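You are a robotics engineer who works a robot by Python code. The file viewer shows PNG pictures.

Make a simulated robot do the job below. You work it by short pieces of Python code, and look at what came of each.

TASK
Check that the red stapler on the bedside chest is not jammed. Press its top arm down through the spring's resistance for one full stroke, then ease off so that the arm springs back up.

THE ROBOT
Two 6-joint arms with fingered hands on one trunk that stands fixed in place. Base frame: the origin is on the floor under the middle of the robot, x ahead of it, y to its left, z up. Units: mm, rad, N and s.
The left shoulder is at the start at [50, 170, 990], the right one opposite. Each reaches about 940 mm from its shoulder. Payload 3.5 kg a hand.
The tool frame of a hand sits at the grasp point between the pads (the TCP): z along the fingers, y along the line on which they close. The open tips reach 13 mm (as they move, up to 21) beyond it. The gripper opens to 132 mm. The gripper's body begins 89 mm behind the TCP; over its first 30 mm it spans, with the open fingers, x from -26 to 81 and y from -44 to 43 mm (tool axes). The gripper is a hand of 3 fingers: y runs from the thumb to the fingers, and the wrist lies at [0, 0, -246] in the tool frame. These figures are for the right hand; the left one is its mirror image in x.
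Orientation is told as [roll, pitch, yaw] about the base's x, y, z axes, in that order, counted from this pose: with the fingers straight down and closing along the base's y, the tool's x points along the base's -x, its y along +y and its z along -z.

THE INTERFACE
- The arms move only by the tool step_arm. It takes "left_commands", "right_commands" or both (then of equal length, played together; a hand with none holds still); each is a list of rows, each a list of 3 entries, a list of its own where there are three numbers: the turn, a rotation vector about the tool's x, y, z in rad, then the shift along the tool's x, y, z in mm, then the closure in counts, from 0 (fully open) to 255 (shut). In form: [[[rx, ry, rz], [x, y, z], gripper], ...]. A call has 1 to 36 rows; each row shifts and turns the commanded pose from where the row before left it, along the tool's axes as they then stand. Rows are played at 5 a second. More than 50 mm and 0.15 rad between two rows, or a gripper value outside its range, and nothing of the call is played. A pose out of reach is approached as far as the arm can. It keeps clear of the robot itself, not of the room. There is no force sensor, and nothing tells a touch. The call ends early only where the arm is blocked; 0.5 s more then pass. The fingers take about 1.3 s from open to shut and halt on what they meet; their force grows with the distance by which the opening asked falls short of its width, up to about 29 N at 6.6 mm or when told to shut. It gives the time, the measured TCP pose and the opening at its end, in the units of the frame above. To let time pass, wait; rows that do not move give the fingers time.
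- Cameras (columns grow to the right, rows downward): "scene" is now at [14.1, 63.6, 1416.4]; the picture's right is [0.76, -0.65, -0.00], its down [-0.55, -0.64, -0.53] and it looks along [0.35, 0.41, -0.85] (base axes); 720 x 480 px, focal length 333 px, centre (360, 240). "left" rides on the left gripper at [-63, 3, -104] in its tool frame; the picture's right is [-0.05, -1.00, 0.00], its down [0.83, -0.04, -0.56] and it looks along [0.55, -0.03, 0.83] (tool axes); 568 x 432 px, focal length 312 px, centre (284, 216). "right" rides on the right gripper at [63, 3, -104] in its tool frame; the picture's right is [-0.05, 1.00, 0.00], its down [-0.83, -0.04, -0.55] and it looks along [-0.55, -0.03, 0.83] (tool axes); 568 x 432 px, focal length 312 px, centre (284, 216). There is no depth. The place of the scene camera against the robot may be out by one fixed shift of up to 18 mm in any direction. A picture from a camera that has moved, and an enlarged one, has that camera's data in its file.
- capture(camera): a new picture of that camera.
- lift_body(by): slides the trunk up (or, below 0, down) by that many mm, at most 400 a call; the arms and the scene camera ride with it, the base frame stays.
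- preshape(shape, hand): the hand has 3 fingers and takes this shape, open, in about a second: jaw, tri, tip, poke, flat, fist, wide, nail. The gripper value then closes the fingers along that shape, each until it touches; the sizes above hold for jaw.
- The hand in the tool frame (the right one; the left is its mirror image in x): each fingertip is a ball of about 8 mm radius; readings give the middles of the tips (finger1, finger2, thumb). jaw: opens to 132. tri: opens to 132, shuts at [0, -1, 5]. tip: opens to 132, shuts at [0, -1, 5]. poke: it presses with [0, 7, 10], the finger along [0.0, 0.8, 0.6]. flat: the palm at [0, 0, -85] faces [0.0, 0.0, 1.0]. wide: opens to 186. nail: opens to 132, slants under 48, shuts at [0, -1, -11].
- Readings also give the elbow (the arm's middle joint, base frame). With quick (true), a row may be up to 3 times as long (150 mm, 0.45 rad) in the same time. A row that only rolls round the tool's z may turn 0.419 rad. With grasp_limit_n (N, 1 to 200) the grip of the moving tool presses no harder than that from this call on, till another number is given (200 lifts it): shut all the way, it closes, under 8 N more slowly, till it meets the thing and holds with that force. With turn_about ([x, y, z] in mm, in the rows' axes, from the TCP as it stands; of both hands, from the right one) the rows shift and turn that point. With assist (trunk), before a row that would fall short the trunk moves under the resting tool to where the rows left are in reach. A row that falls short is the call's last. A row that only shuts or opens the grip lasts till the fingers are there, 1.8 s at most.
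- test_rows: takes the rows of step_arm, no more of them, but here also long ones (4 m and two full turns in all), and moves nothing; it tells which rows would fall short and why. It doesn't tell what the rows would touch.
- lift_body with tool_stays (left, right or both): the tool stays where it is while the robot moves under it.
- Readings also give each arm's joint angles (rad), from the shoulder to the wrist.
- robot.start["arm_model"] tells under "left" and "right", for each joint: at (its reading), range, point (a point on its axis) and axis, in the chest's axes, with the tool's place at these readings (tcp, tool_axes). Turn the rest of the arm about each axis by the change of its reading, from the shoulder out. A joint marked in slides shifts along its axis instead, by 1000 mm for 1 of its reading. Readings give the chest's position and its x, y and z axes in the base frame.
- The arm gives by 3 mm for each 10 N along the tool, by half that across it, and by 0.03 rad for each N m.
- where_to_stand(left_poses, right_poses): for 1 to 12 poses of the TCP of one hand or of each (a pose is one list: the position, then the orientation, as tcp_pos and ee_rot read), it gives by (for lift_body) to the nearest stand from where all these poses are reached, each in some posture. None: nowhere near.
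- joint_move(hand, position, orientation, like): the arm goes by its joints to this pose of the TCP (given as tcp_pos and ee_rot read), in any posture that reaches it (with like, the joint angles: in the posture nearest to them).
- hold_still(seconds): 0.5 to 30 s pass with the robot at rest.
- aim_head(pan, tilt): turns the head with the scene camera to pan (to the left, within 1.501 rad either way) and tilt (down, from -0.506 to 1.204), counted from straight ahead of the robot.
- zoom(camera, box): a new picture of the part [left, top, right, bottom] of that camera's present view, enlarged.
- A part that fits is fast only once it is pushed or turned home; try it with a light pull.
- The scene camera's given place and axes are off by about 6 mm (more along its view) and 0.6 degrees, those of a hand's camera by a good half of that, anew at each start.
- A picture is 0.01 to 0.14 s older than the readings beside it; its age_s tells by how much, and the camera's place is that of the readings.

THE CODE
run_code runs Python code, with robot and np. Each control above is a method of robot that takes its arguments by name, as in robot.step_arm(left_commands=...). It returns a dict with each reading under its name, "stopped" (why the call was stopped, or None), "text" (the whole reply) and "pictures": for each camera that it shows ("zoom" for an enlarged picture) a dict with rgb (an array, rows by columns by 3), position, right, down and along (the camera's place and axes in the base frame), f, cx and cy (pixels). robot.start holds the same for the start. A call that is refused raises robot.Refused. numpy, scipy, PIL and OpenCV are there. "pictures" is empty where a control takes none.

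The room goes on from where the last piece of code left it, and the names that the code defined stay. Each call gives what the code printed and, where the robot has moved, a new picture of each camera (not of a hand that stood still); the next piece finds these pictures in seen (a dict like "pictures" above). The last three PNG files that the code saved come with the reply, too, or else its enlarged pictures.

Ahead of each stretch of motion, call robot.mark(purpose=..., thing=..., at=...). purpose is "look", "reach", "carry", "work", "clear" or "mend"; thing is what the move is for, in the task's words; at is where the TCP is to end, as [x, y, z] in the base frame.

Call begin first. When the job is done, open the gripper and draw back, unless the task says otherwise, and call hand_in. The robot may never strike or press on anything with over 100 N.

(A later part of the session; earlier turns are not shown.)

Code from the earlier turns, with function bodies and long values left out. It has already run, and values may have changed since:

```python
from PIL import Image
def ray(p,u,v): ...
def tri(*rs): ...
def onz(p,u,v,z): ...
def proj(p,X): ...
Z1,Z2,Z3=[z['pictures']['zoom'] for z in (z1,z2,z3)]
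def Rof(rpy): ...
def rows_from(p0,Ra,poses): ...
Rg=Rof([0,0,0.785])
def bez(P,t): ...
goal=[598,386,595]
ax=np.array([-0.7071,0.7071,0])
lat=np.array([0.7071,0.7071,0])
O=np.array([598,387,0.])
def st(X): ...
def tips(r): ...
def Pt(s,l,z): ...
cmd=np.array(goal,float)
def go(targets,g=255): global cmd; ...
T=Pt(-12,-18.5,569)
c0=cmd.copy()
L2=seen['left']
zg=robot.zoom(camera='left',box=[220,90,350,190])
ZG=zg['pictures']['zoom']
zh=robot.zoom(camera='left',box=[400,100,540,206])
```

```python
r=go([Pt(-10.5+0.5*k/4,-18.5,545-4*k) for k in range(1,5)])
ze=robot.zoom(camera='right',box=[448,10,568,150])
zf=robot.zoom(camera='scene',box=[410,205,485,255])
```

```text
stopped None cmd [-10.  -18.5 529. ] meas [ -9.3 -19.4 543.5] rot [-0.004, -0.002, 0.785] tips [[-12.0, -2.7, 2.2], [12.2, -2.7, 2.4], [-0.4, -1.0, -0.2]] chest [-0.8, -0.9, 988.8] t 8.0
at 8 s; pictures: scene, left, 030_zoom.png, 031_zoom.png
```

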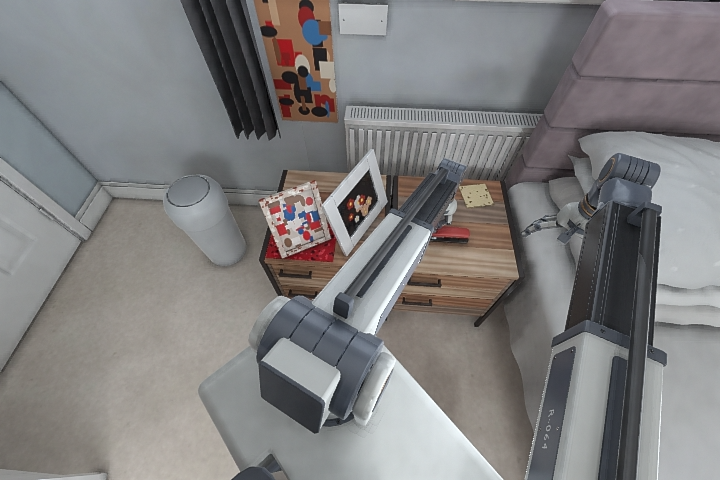

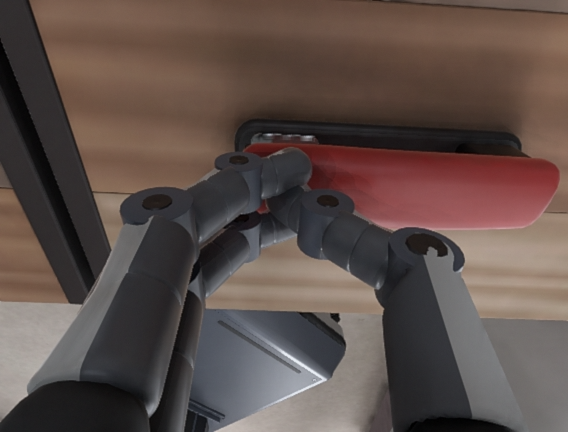

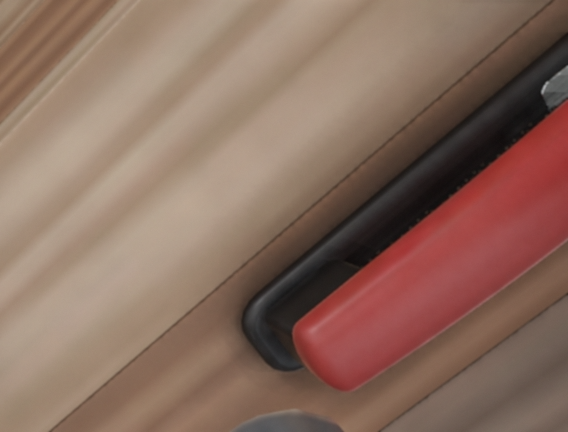

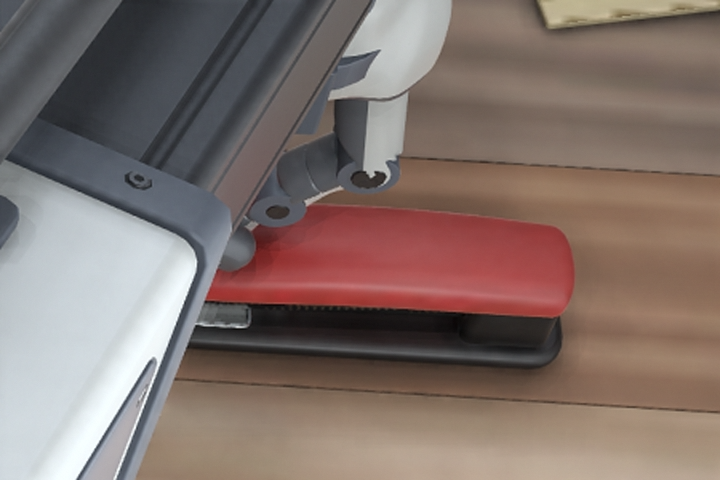

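```python
L4=seen['left']
a=robot.zoom(camera='left',box=[222,110,332,194])['pictures']['zoom']
b=robot.zoom(camera='right',box=[498,25,568,95])['pictures']['zoom']
c=robot.zoom(camera='scene',box=[425,225,461,249])['pictures']['zoom']
A4,B4,C4=a,b,c
print(r['left_joint angles'],r['chest axes'])
```

```text
[0.349, 1.236, 0.0, 0.19, 0.002, -1.232, 2.007] [[1.0, 0.0001, 0.0007], [-0.0001, 1.0, 0.0003], [-0.0007, -0.0003, 1.0]]
at 8 s; pictures: 033_zoom.png, 034_zoom.png, 035_zoom.png
```

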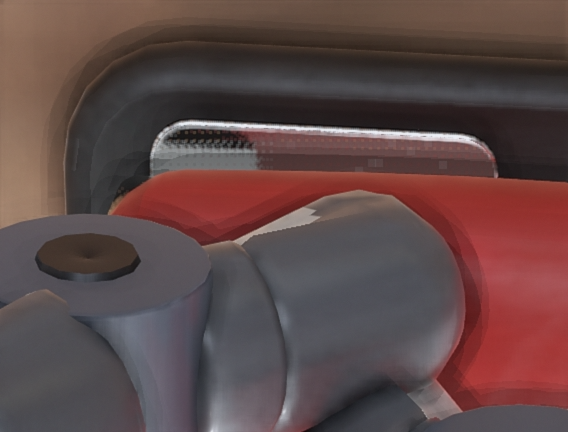

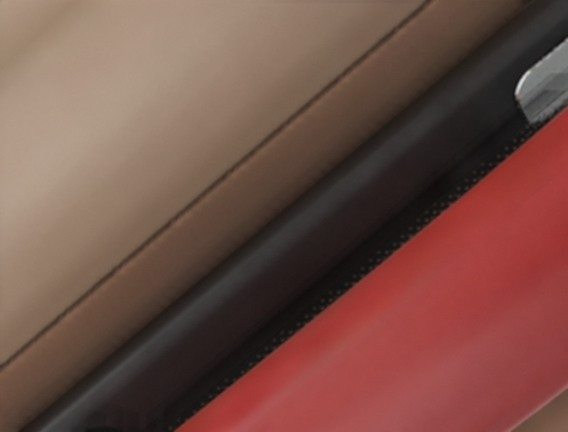

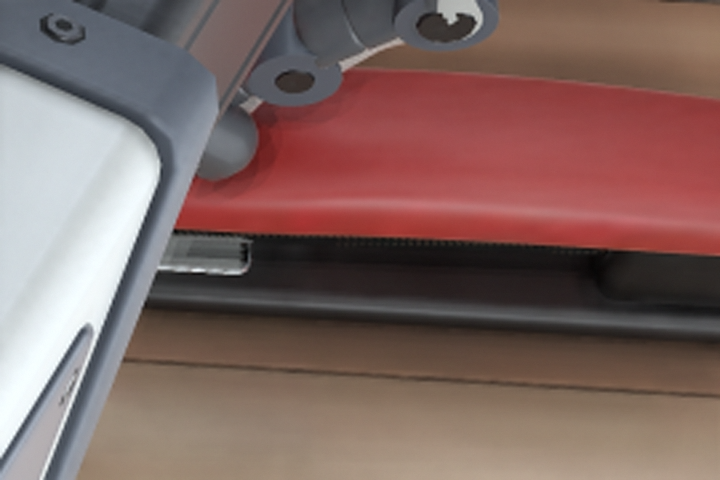

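```python
def rim(p,latv=-3.5,cols=None):
    im=p['rgb'].astype(float);red=(im[...,0]-0.5*(im[...,1]+im[...,2]))/(im.sum(2)/3+10)
    out=[]
    for u in cols:
        col=red[100:200,u];i=np.argmax(col>0.6)
        v=100+i-1+(0.6-col[i-1])/(col[i]-col[i-1])+0.5
        o,d=ray(p,u+0.5,v);t=(latv-(o-O)@lat)/(d@lat);X=o+t*d
        out.append([(X-O)@ax,X[2]])
    out=np.array(out);k=np.polyfit(out[:,0],out[:,1],1)
    return round(float(np.degrees(np.arctan(k[0]))),2),round(float(np.polyval(k,-10)),1),round(float(np.polyval(k,-120)),1)
print('free',rim(L2,cols=range(330,490,4)))
print('40N',rim(L4,cols=range(330,530,4)))
r=go([Pt(-10,-18.5,529-2*k) for k in range(1,4)])
L5=robot.capture(camera='left')['pictures']['left']
print('60N',rim(L5,cols=range(330,530,4)))
A5=robot.zoom(camera='left',box=[222,110,332,194])['pictures']['zoom']
B5=robot.zoom(camera='right',box=[498,25,568,95])['pictures']['zoom']
C5=robot.zoom(camera='scene',box=[425,225,461,249])['pictures']['zoom']
print(r['left_joint angles'],r['chest axes'])
```

```text
free (9.41, 538.1, 519.8)
40N (-1.73, 513.3, 516.6)
stopped None cmd [-10.  -18.5 523. ] meas [ -8.6 -19.  541.8] rot [-0.004, -0.004, 0.785] tips [[-12.7, -3.3, 0.4], [12.7, -2.7, 0.8], [-0.7, -0.2, -1.3]] chest [-1.3, -0.2, 988.5] t 9.0
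60N (-1.89, 513.5, 517.1)
[0.351, 1.232, 0.0, 0.19, 0.002, -1.227, 2.005] [[1.0, 0.0001, 0.0015], [-0.0001, 1.0, 0.0006], [-0.0015, -0.0006, 1.0]]
at 9 s; pictures: scene, 038_zoom.png, 039_zoom.png, 040_zoom.png
```

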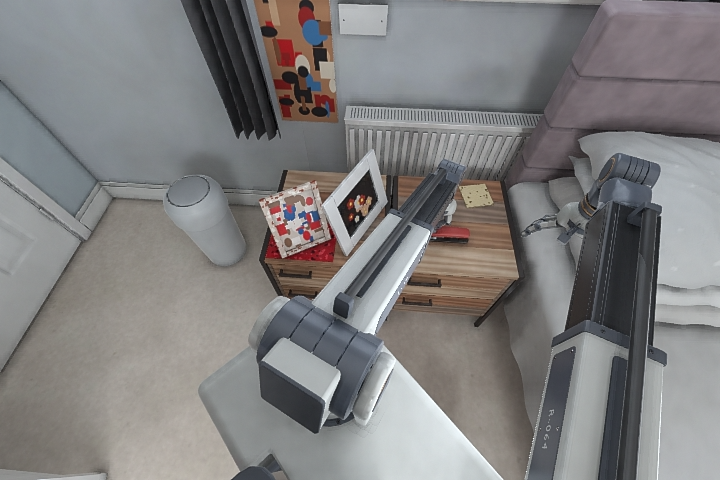

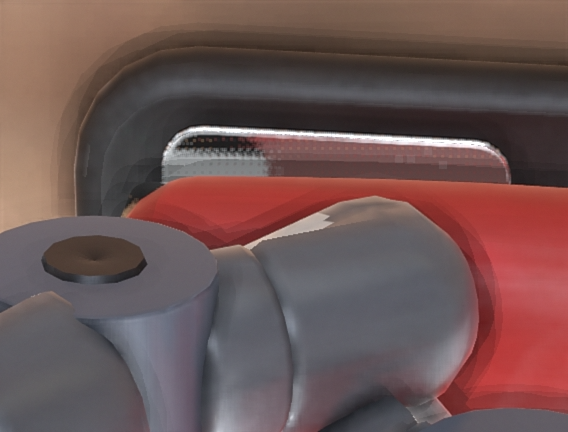

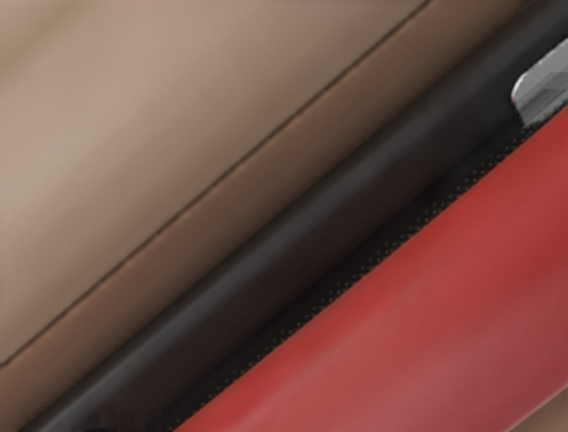

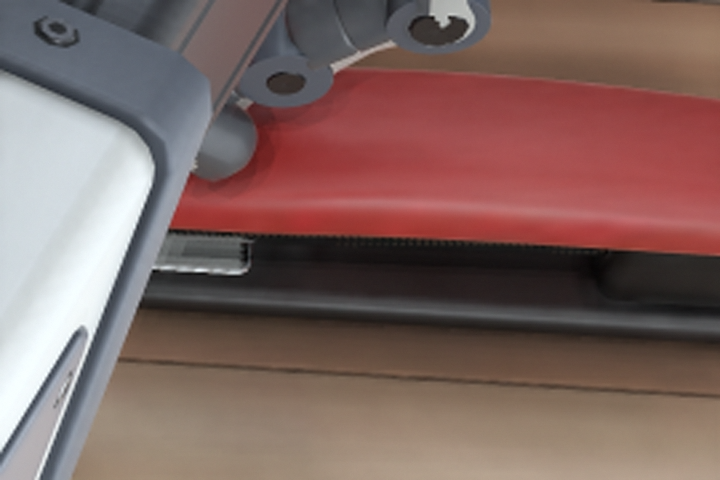

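```python
def latz(p,u,v,dl=0):
    o,d=ray(p,u,v);o=o-O
    return [(z,round(float((o+d*(z-o[2])/d[2])@lat+dl),1),round(float((o+d*(z-o[2])/d[2])@ax),1)) for z in (495,500,505,515,520,525,530)]
print('mag near bottom front (scene, free)',latz(Z1,160,272,3.3))
print('mag far bottom front (left, free)',latz(ZG,91,200))
print('anvil far (left free)',latz(ZG,150,105))
print('anvil near (scene)',latz(Z1,165,323,3.3))
print('mag far front pressed',latz(A5,140,196))
print('anvil far pressed',latz(A5,200,126))
def big(p,box,n,g=0.6):
    im=(255*(p['rgb']/255.)**g).astype(np.uint8)
    Image.fromarray(im).crop(box).resize((900,int(900*(box[3]-box[1])/(box[2]-box[0]))),Image.BICUBIC).save(n)
big(Z1,(110,200,330,360),'a.png');big(A5,(60,100,300,260),'b.png');big(B5,(380,20,568,220),'c.png')
```

```text
mag near bottom front (scene, free) [(495, -13.6, 14.2), (500, -17.0, 15.2), (505, -20.4, 16.1), (515, -27.2, 17.9), (520, -30.6, 18.9), (525, -34.0, 19.8), (530, -37.3, 20.7)]
mag far bottom front (left, free) [(495, -21.4, 11.9), (500, -19.6, 11.3), (505, -17.8, 10.7), (515, -14.2, 9.5), (520, -12.4, 8.9), (525, -10.6, 8.3), (530, -8.8, 7.6)]
anvil far (left free) [(495, -8.1, 3.8), (500, -6.6, 3.4), (505, -5.2, 3.1), (515, -2.3, 2.3), (520, -0.9, 1.9), (525, 0.5, 1.5), (530, 2.0, 1.1)]
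anvil near (scene) [(495, -34.5, 13.1), (500, -37.7, 14.0), (505, -41.0, 14.9), (515, -47.6, 16.8), (520, -50.9, 17.7), (525, -54.1, 18.6), (530, -57.4, 19.6)]
mag far front pressed [(495, -13.6, 9.2), (500, -11.6, 8.7), (505, -9.6, 8.3), (515, -5.7, 7.3), (520, -3.7, 6.9), (525, -1.8, 6.4), (530, 0.2, 5.9)]
anvil far pressed [(495, -6.3, 3.4), (500, -4.6, 3.1), (505, -2.8, 2.9), (515, 0.6, 2.3), (520, 2.3, 2.0), (525, 4.1, 1.8), (530, 5.8, 1.5)]
at 9 s; pictures: a.png, b.png, c.png
```

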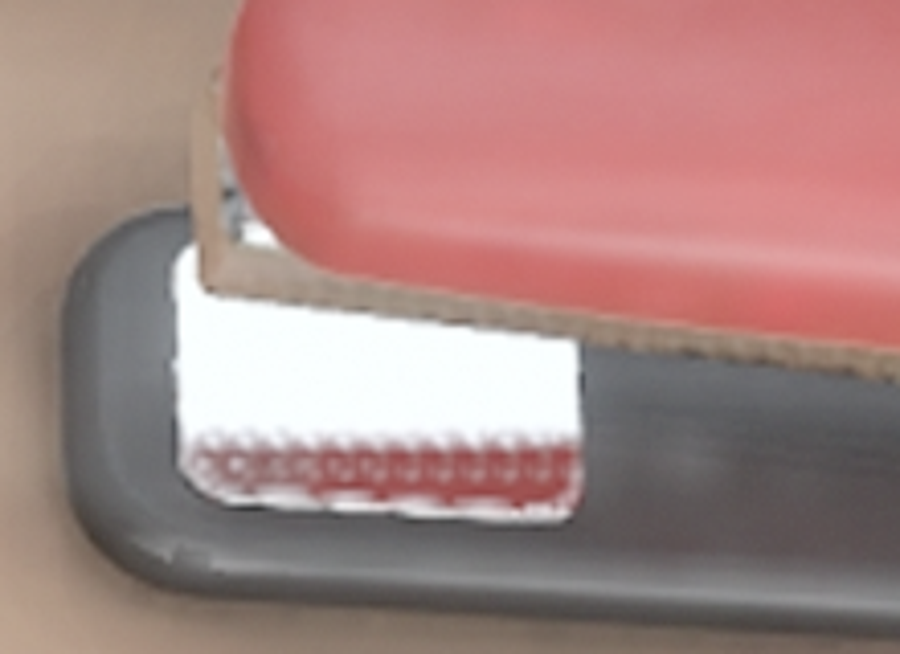

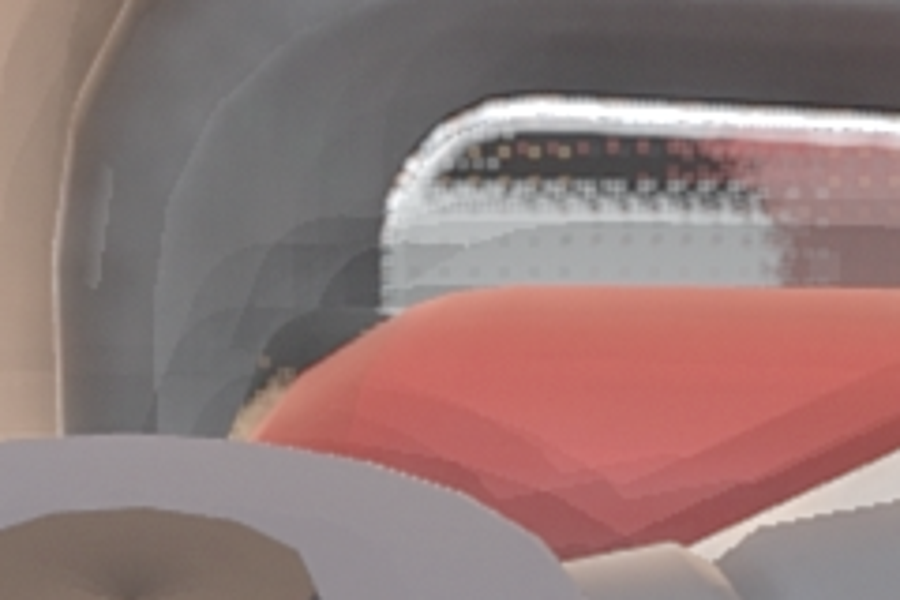

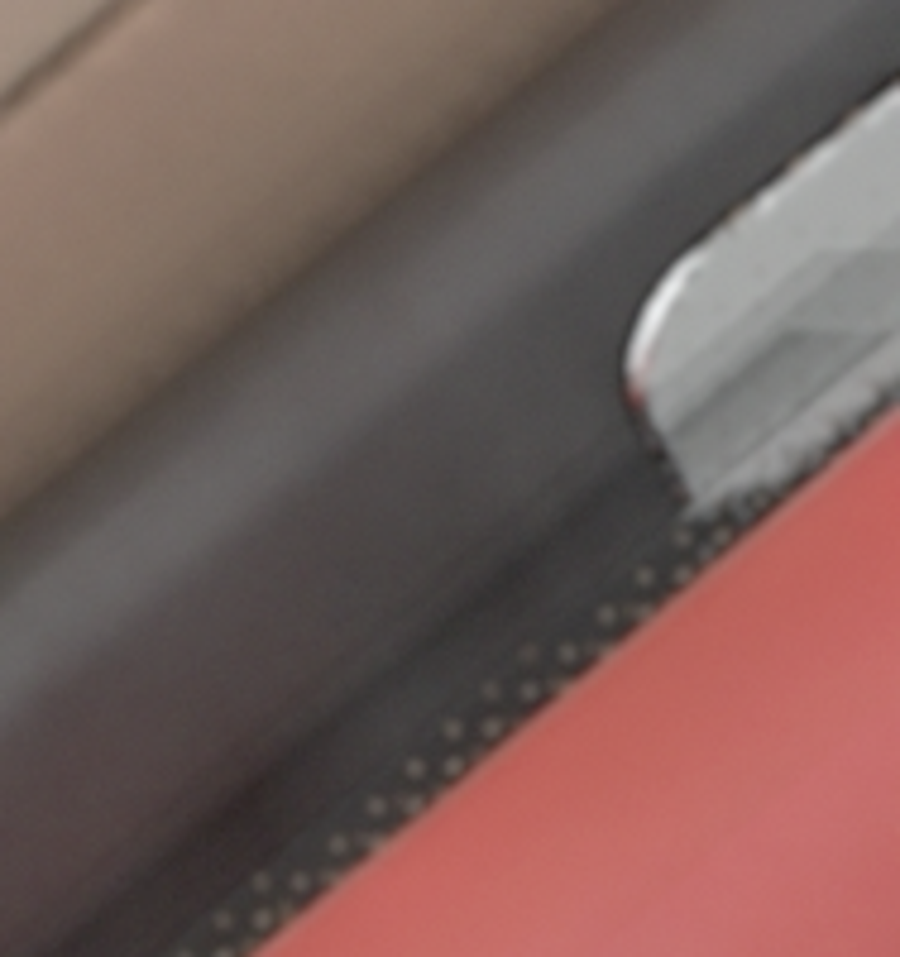

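```python
T=Pt(-12,-18.5,574)
robot.mark(purpose='work',thing='red stapler top arm (ease off)',at=T.tolist())
r=go([Pt(s_,-18.5,z_) for s_,z_ in [(-10,528),(-10,535),(-10.3,542),(-10.8,549),(-11.3,556),(-11.8,564),(-12,574)]])
L6=robot.capture(camera='left')['pictures']['left']
print('released',rim(L6,cols=range(330,490,4)),'before',rim(L2,cols=range(330,490,4)))
ze=robot.zoom(camera='right',box=[448,10,568,150])
zf=robot.zoom(camera='scene',box=[410,205,485,255])
Image.fromarray(L6['rgb']).save('l6.png');Image.fromarray(ze['pictures']['zoom']['rgb']).save('r6.png');Image.fromarray(zf['pictures']['zoom']['rgb']).save('s6.png')
```

```text
stopped None cmd [-12.  -18.5 574. ] meas [-13.9 -19.  576.7] rot [-0.001, 0.0, 0.786] tips [[-11.9, -2.7, 1.7], [11.6, -2.6, 2.1], [0.4, -0.3, -0.3]] chest [1.1, 2.3, 989.1] t 10.9
released (8.14, 530.6, 514.9) before (9.41, 538.1, 519.8)
at 11 s; pictures: scene, left, l6.png, r6.png, s6.png
```

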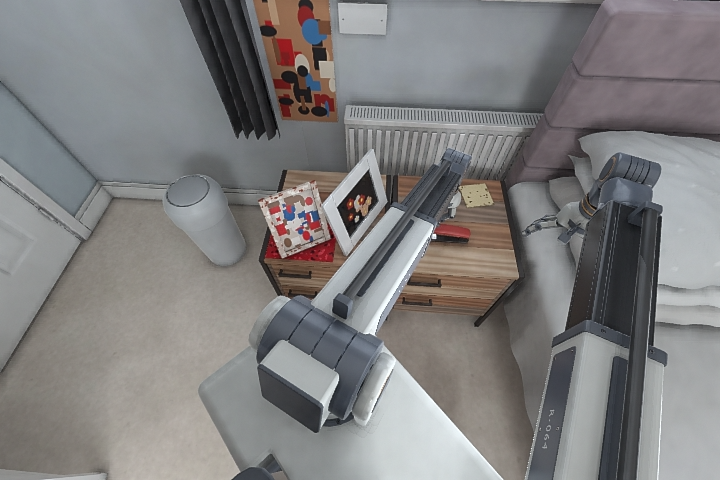

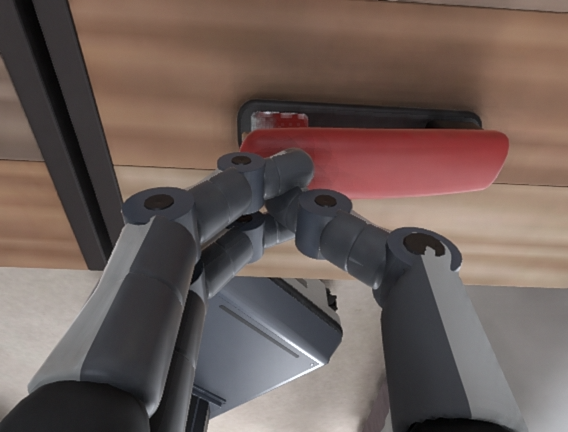

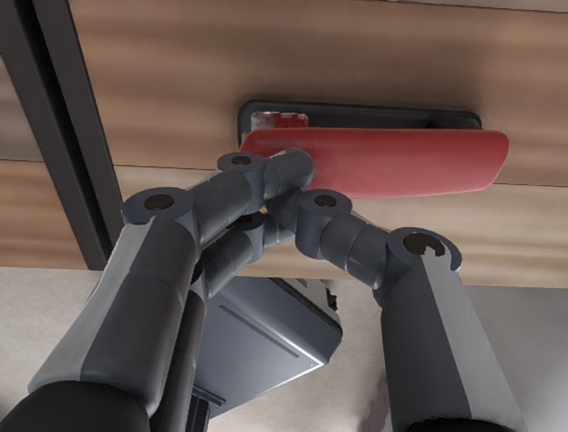

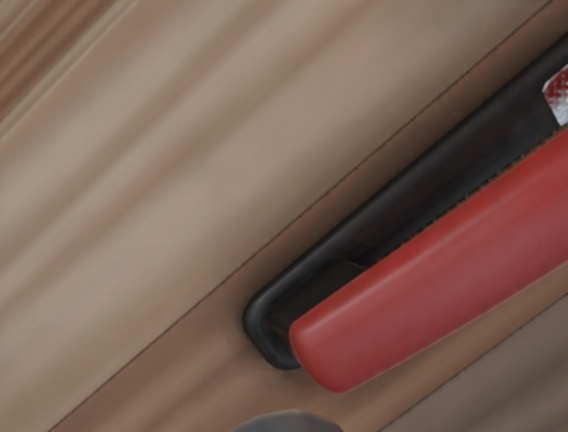

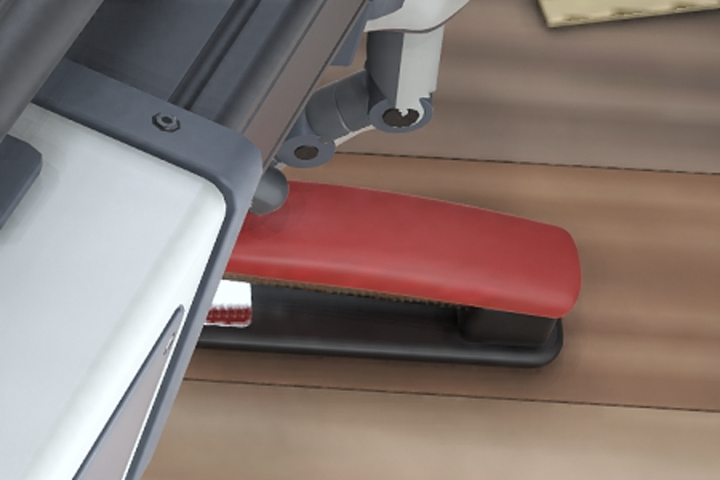

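```python
T=Pt(10,-60,710)
robot.mark(purpose='clear',thing='red stapler',at=T.tolist())
c0=cmd.copy();N=8;poses=[]
for i in range(1,N+1):
    u=i/N;e=u*u*(3-2*u)
    poses.append((bez([c0,c0+[0,0,80],T],e),Rg,255*max(0,min(1,(7-i)/6))))
r=robot.step_arm(left_commands=rows_from(cmd,Rg,poses));cmd=T
print(r['text'])
zf=robot.zoom(camera='scene',box=[410,205,485,255])
ze=robot.zoom(camera='right',box=[428,10,568,150])
```

```text
clock: 12.9
left_tcp_pos: [548.3, 350.5, 712.3]
left_ee_rot: [-0.001, 0.0, 0.786]
left_gripper_width: 106.9
left_shape: jaw
left_fingertips: [[-12.2, 67.0, 7.0], [11.7, 64.4, 6.0], [0.4, -66.6, 4.0]]
left_joint angles: [0.347, 1.515, 0.0, 0.11, 0.002, -1.513, 2.009]
left_elbow: [454.0, 316.5, 968.0]
right_tcp_pos: [616.6, 60.9, 761.1]
right_ee_rot: [-0.002, 0.001, 0.0]
right_gripper_width: 131.8
right_shape: jaw
right_fingertips: [[11.9, 74.5, 4.7], [-11.5, 74.1, 4.0], [0.1, -75.3, 4.6]]
right_joint angles: [-0.387, 1.602, 0.0, 0.192, 0.0, -1.602, -1.183]
right_elbow: [523.4, 22.6, 1005.0]
left joints allow a turn about the tool's z of: [4.887, -0.873]
trunk travel left (down, up): [-475.0, 235.0]
chest position: [1.1, 2.3, 989.1]
chest axes: [[1.0, 0.0, -0.001], [0.0, 1.0, -0.0005], [0.001, 0.0005, 1.0]]
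head pan, tilt: [0.867, 1.005]
at 13 s; pictures: scene, left, 048_zoom.png, 049_zoom.png
```

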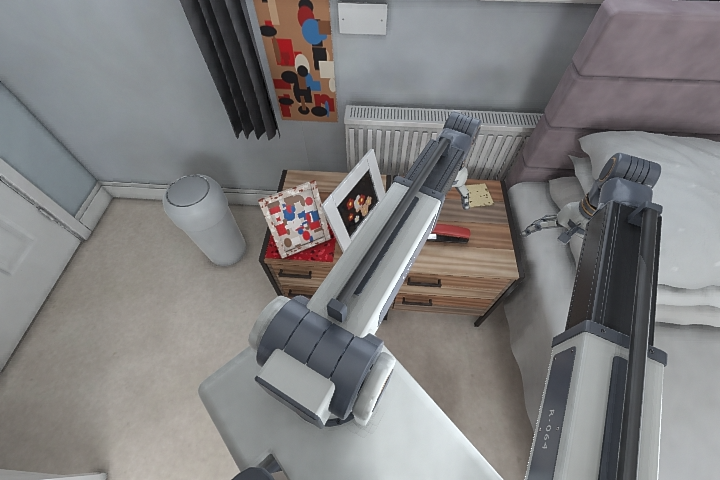

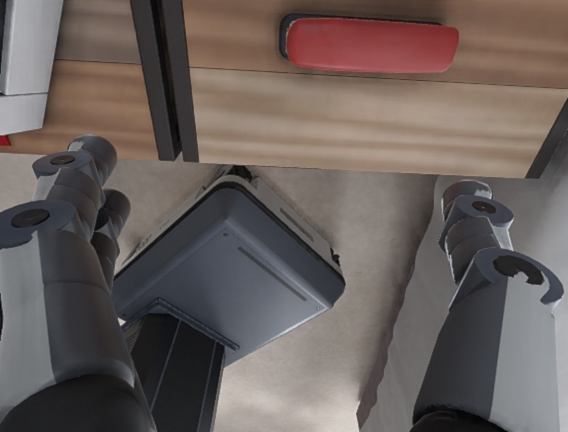

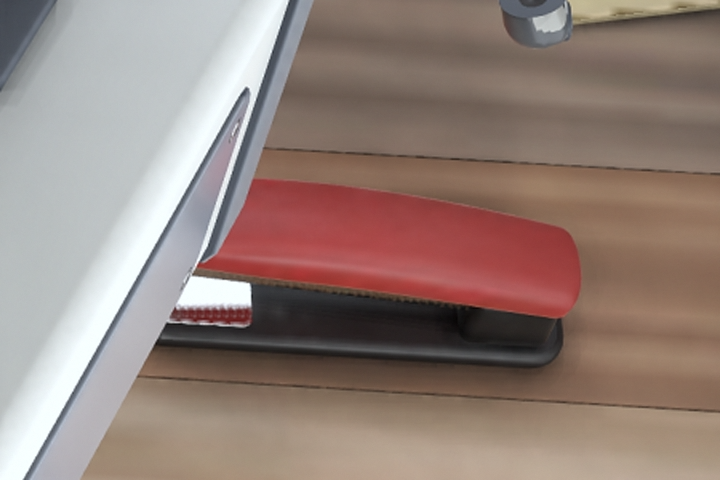

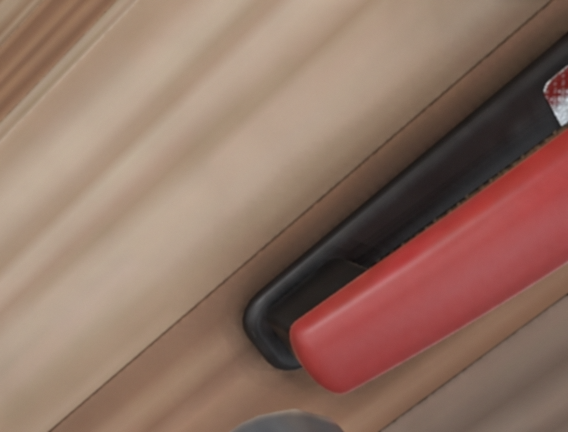

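Request:
hand_in()

```text
Handed in.
```

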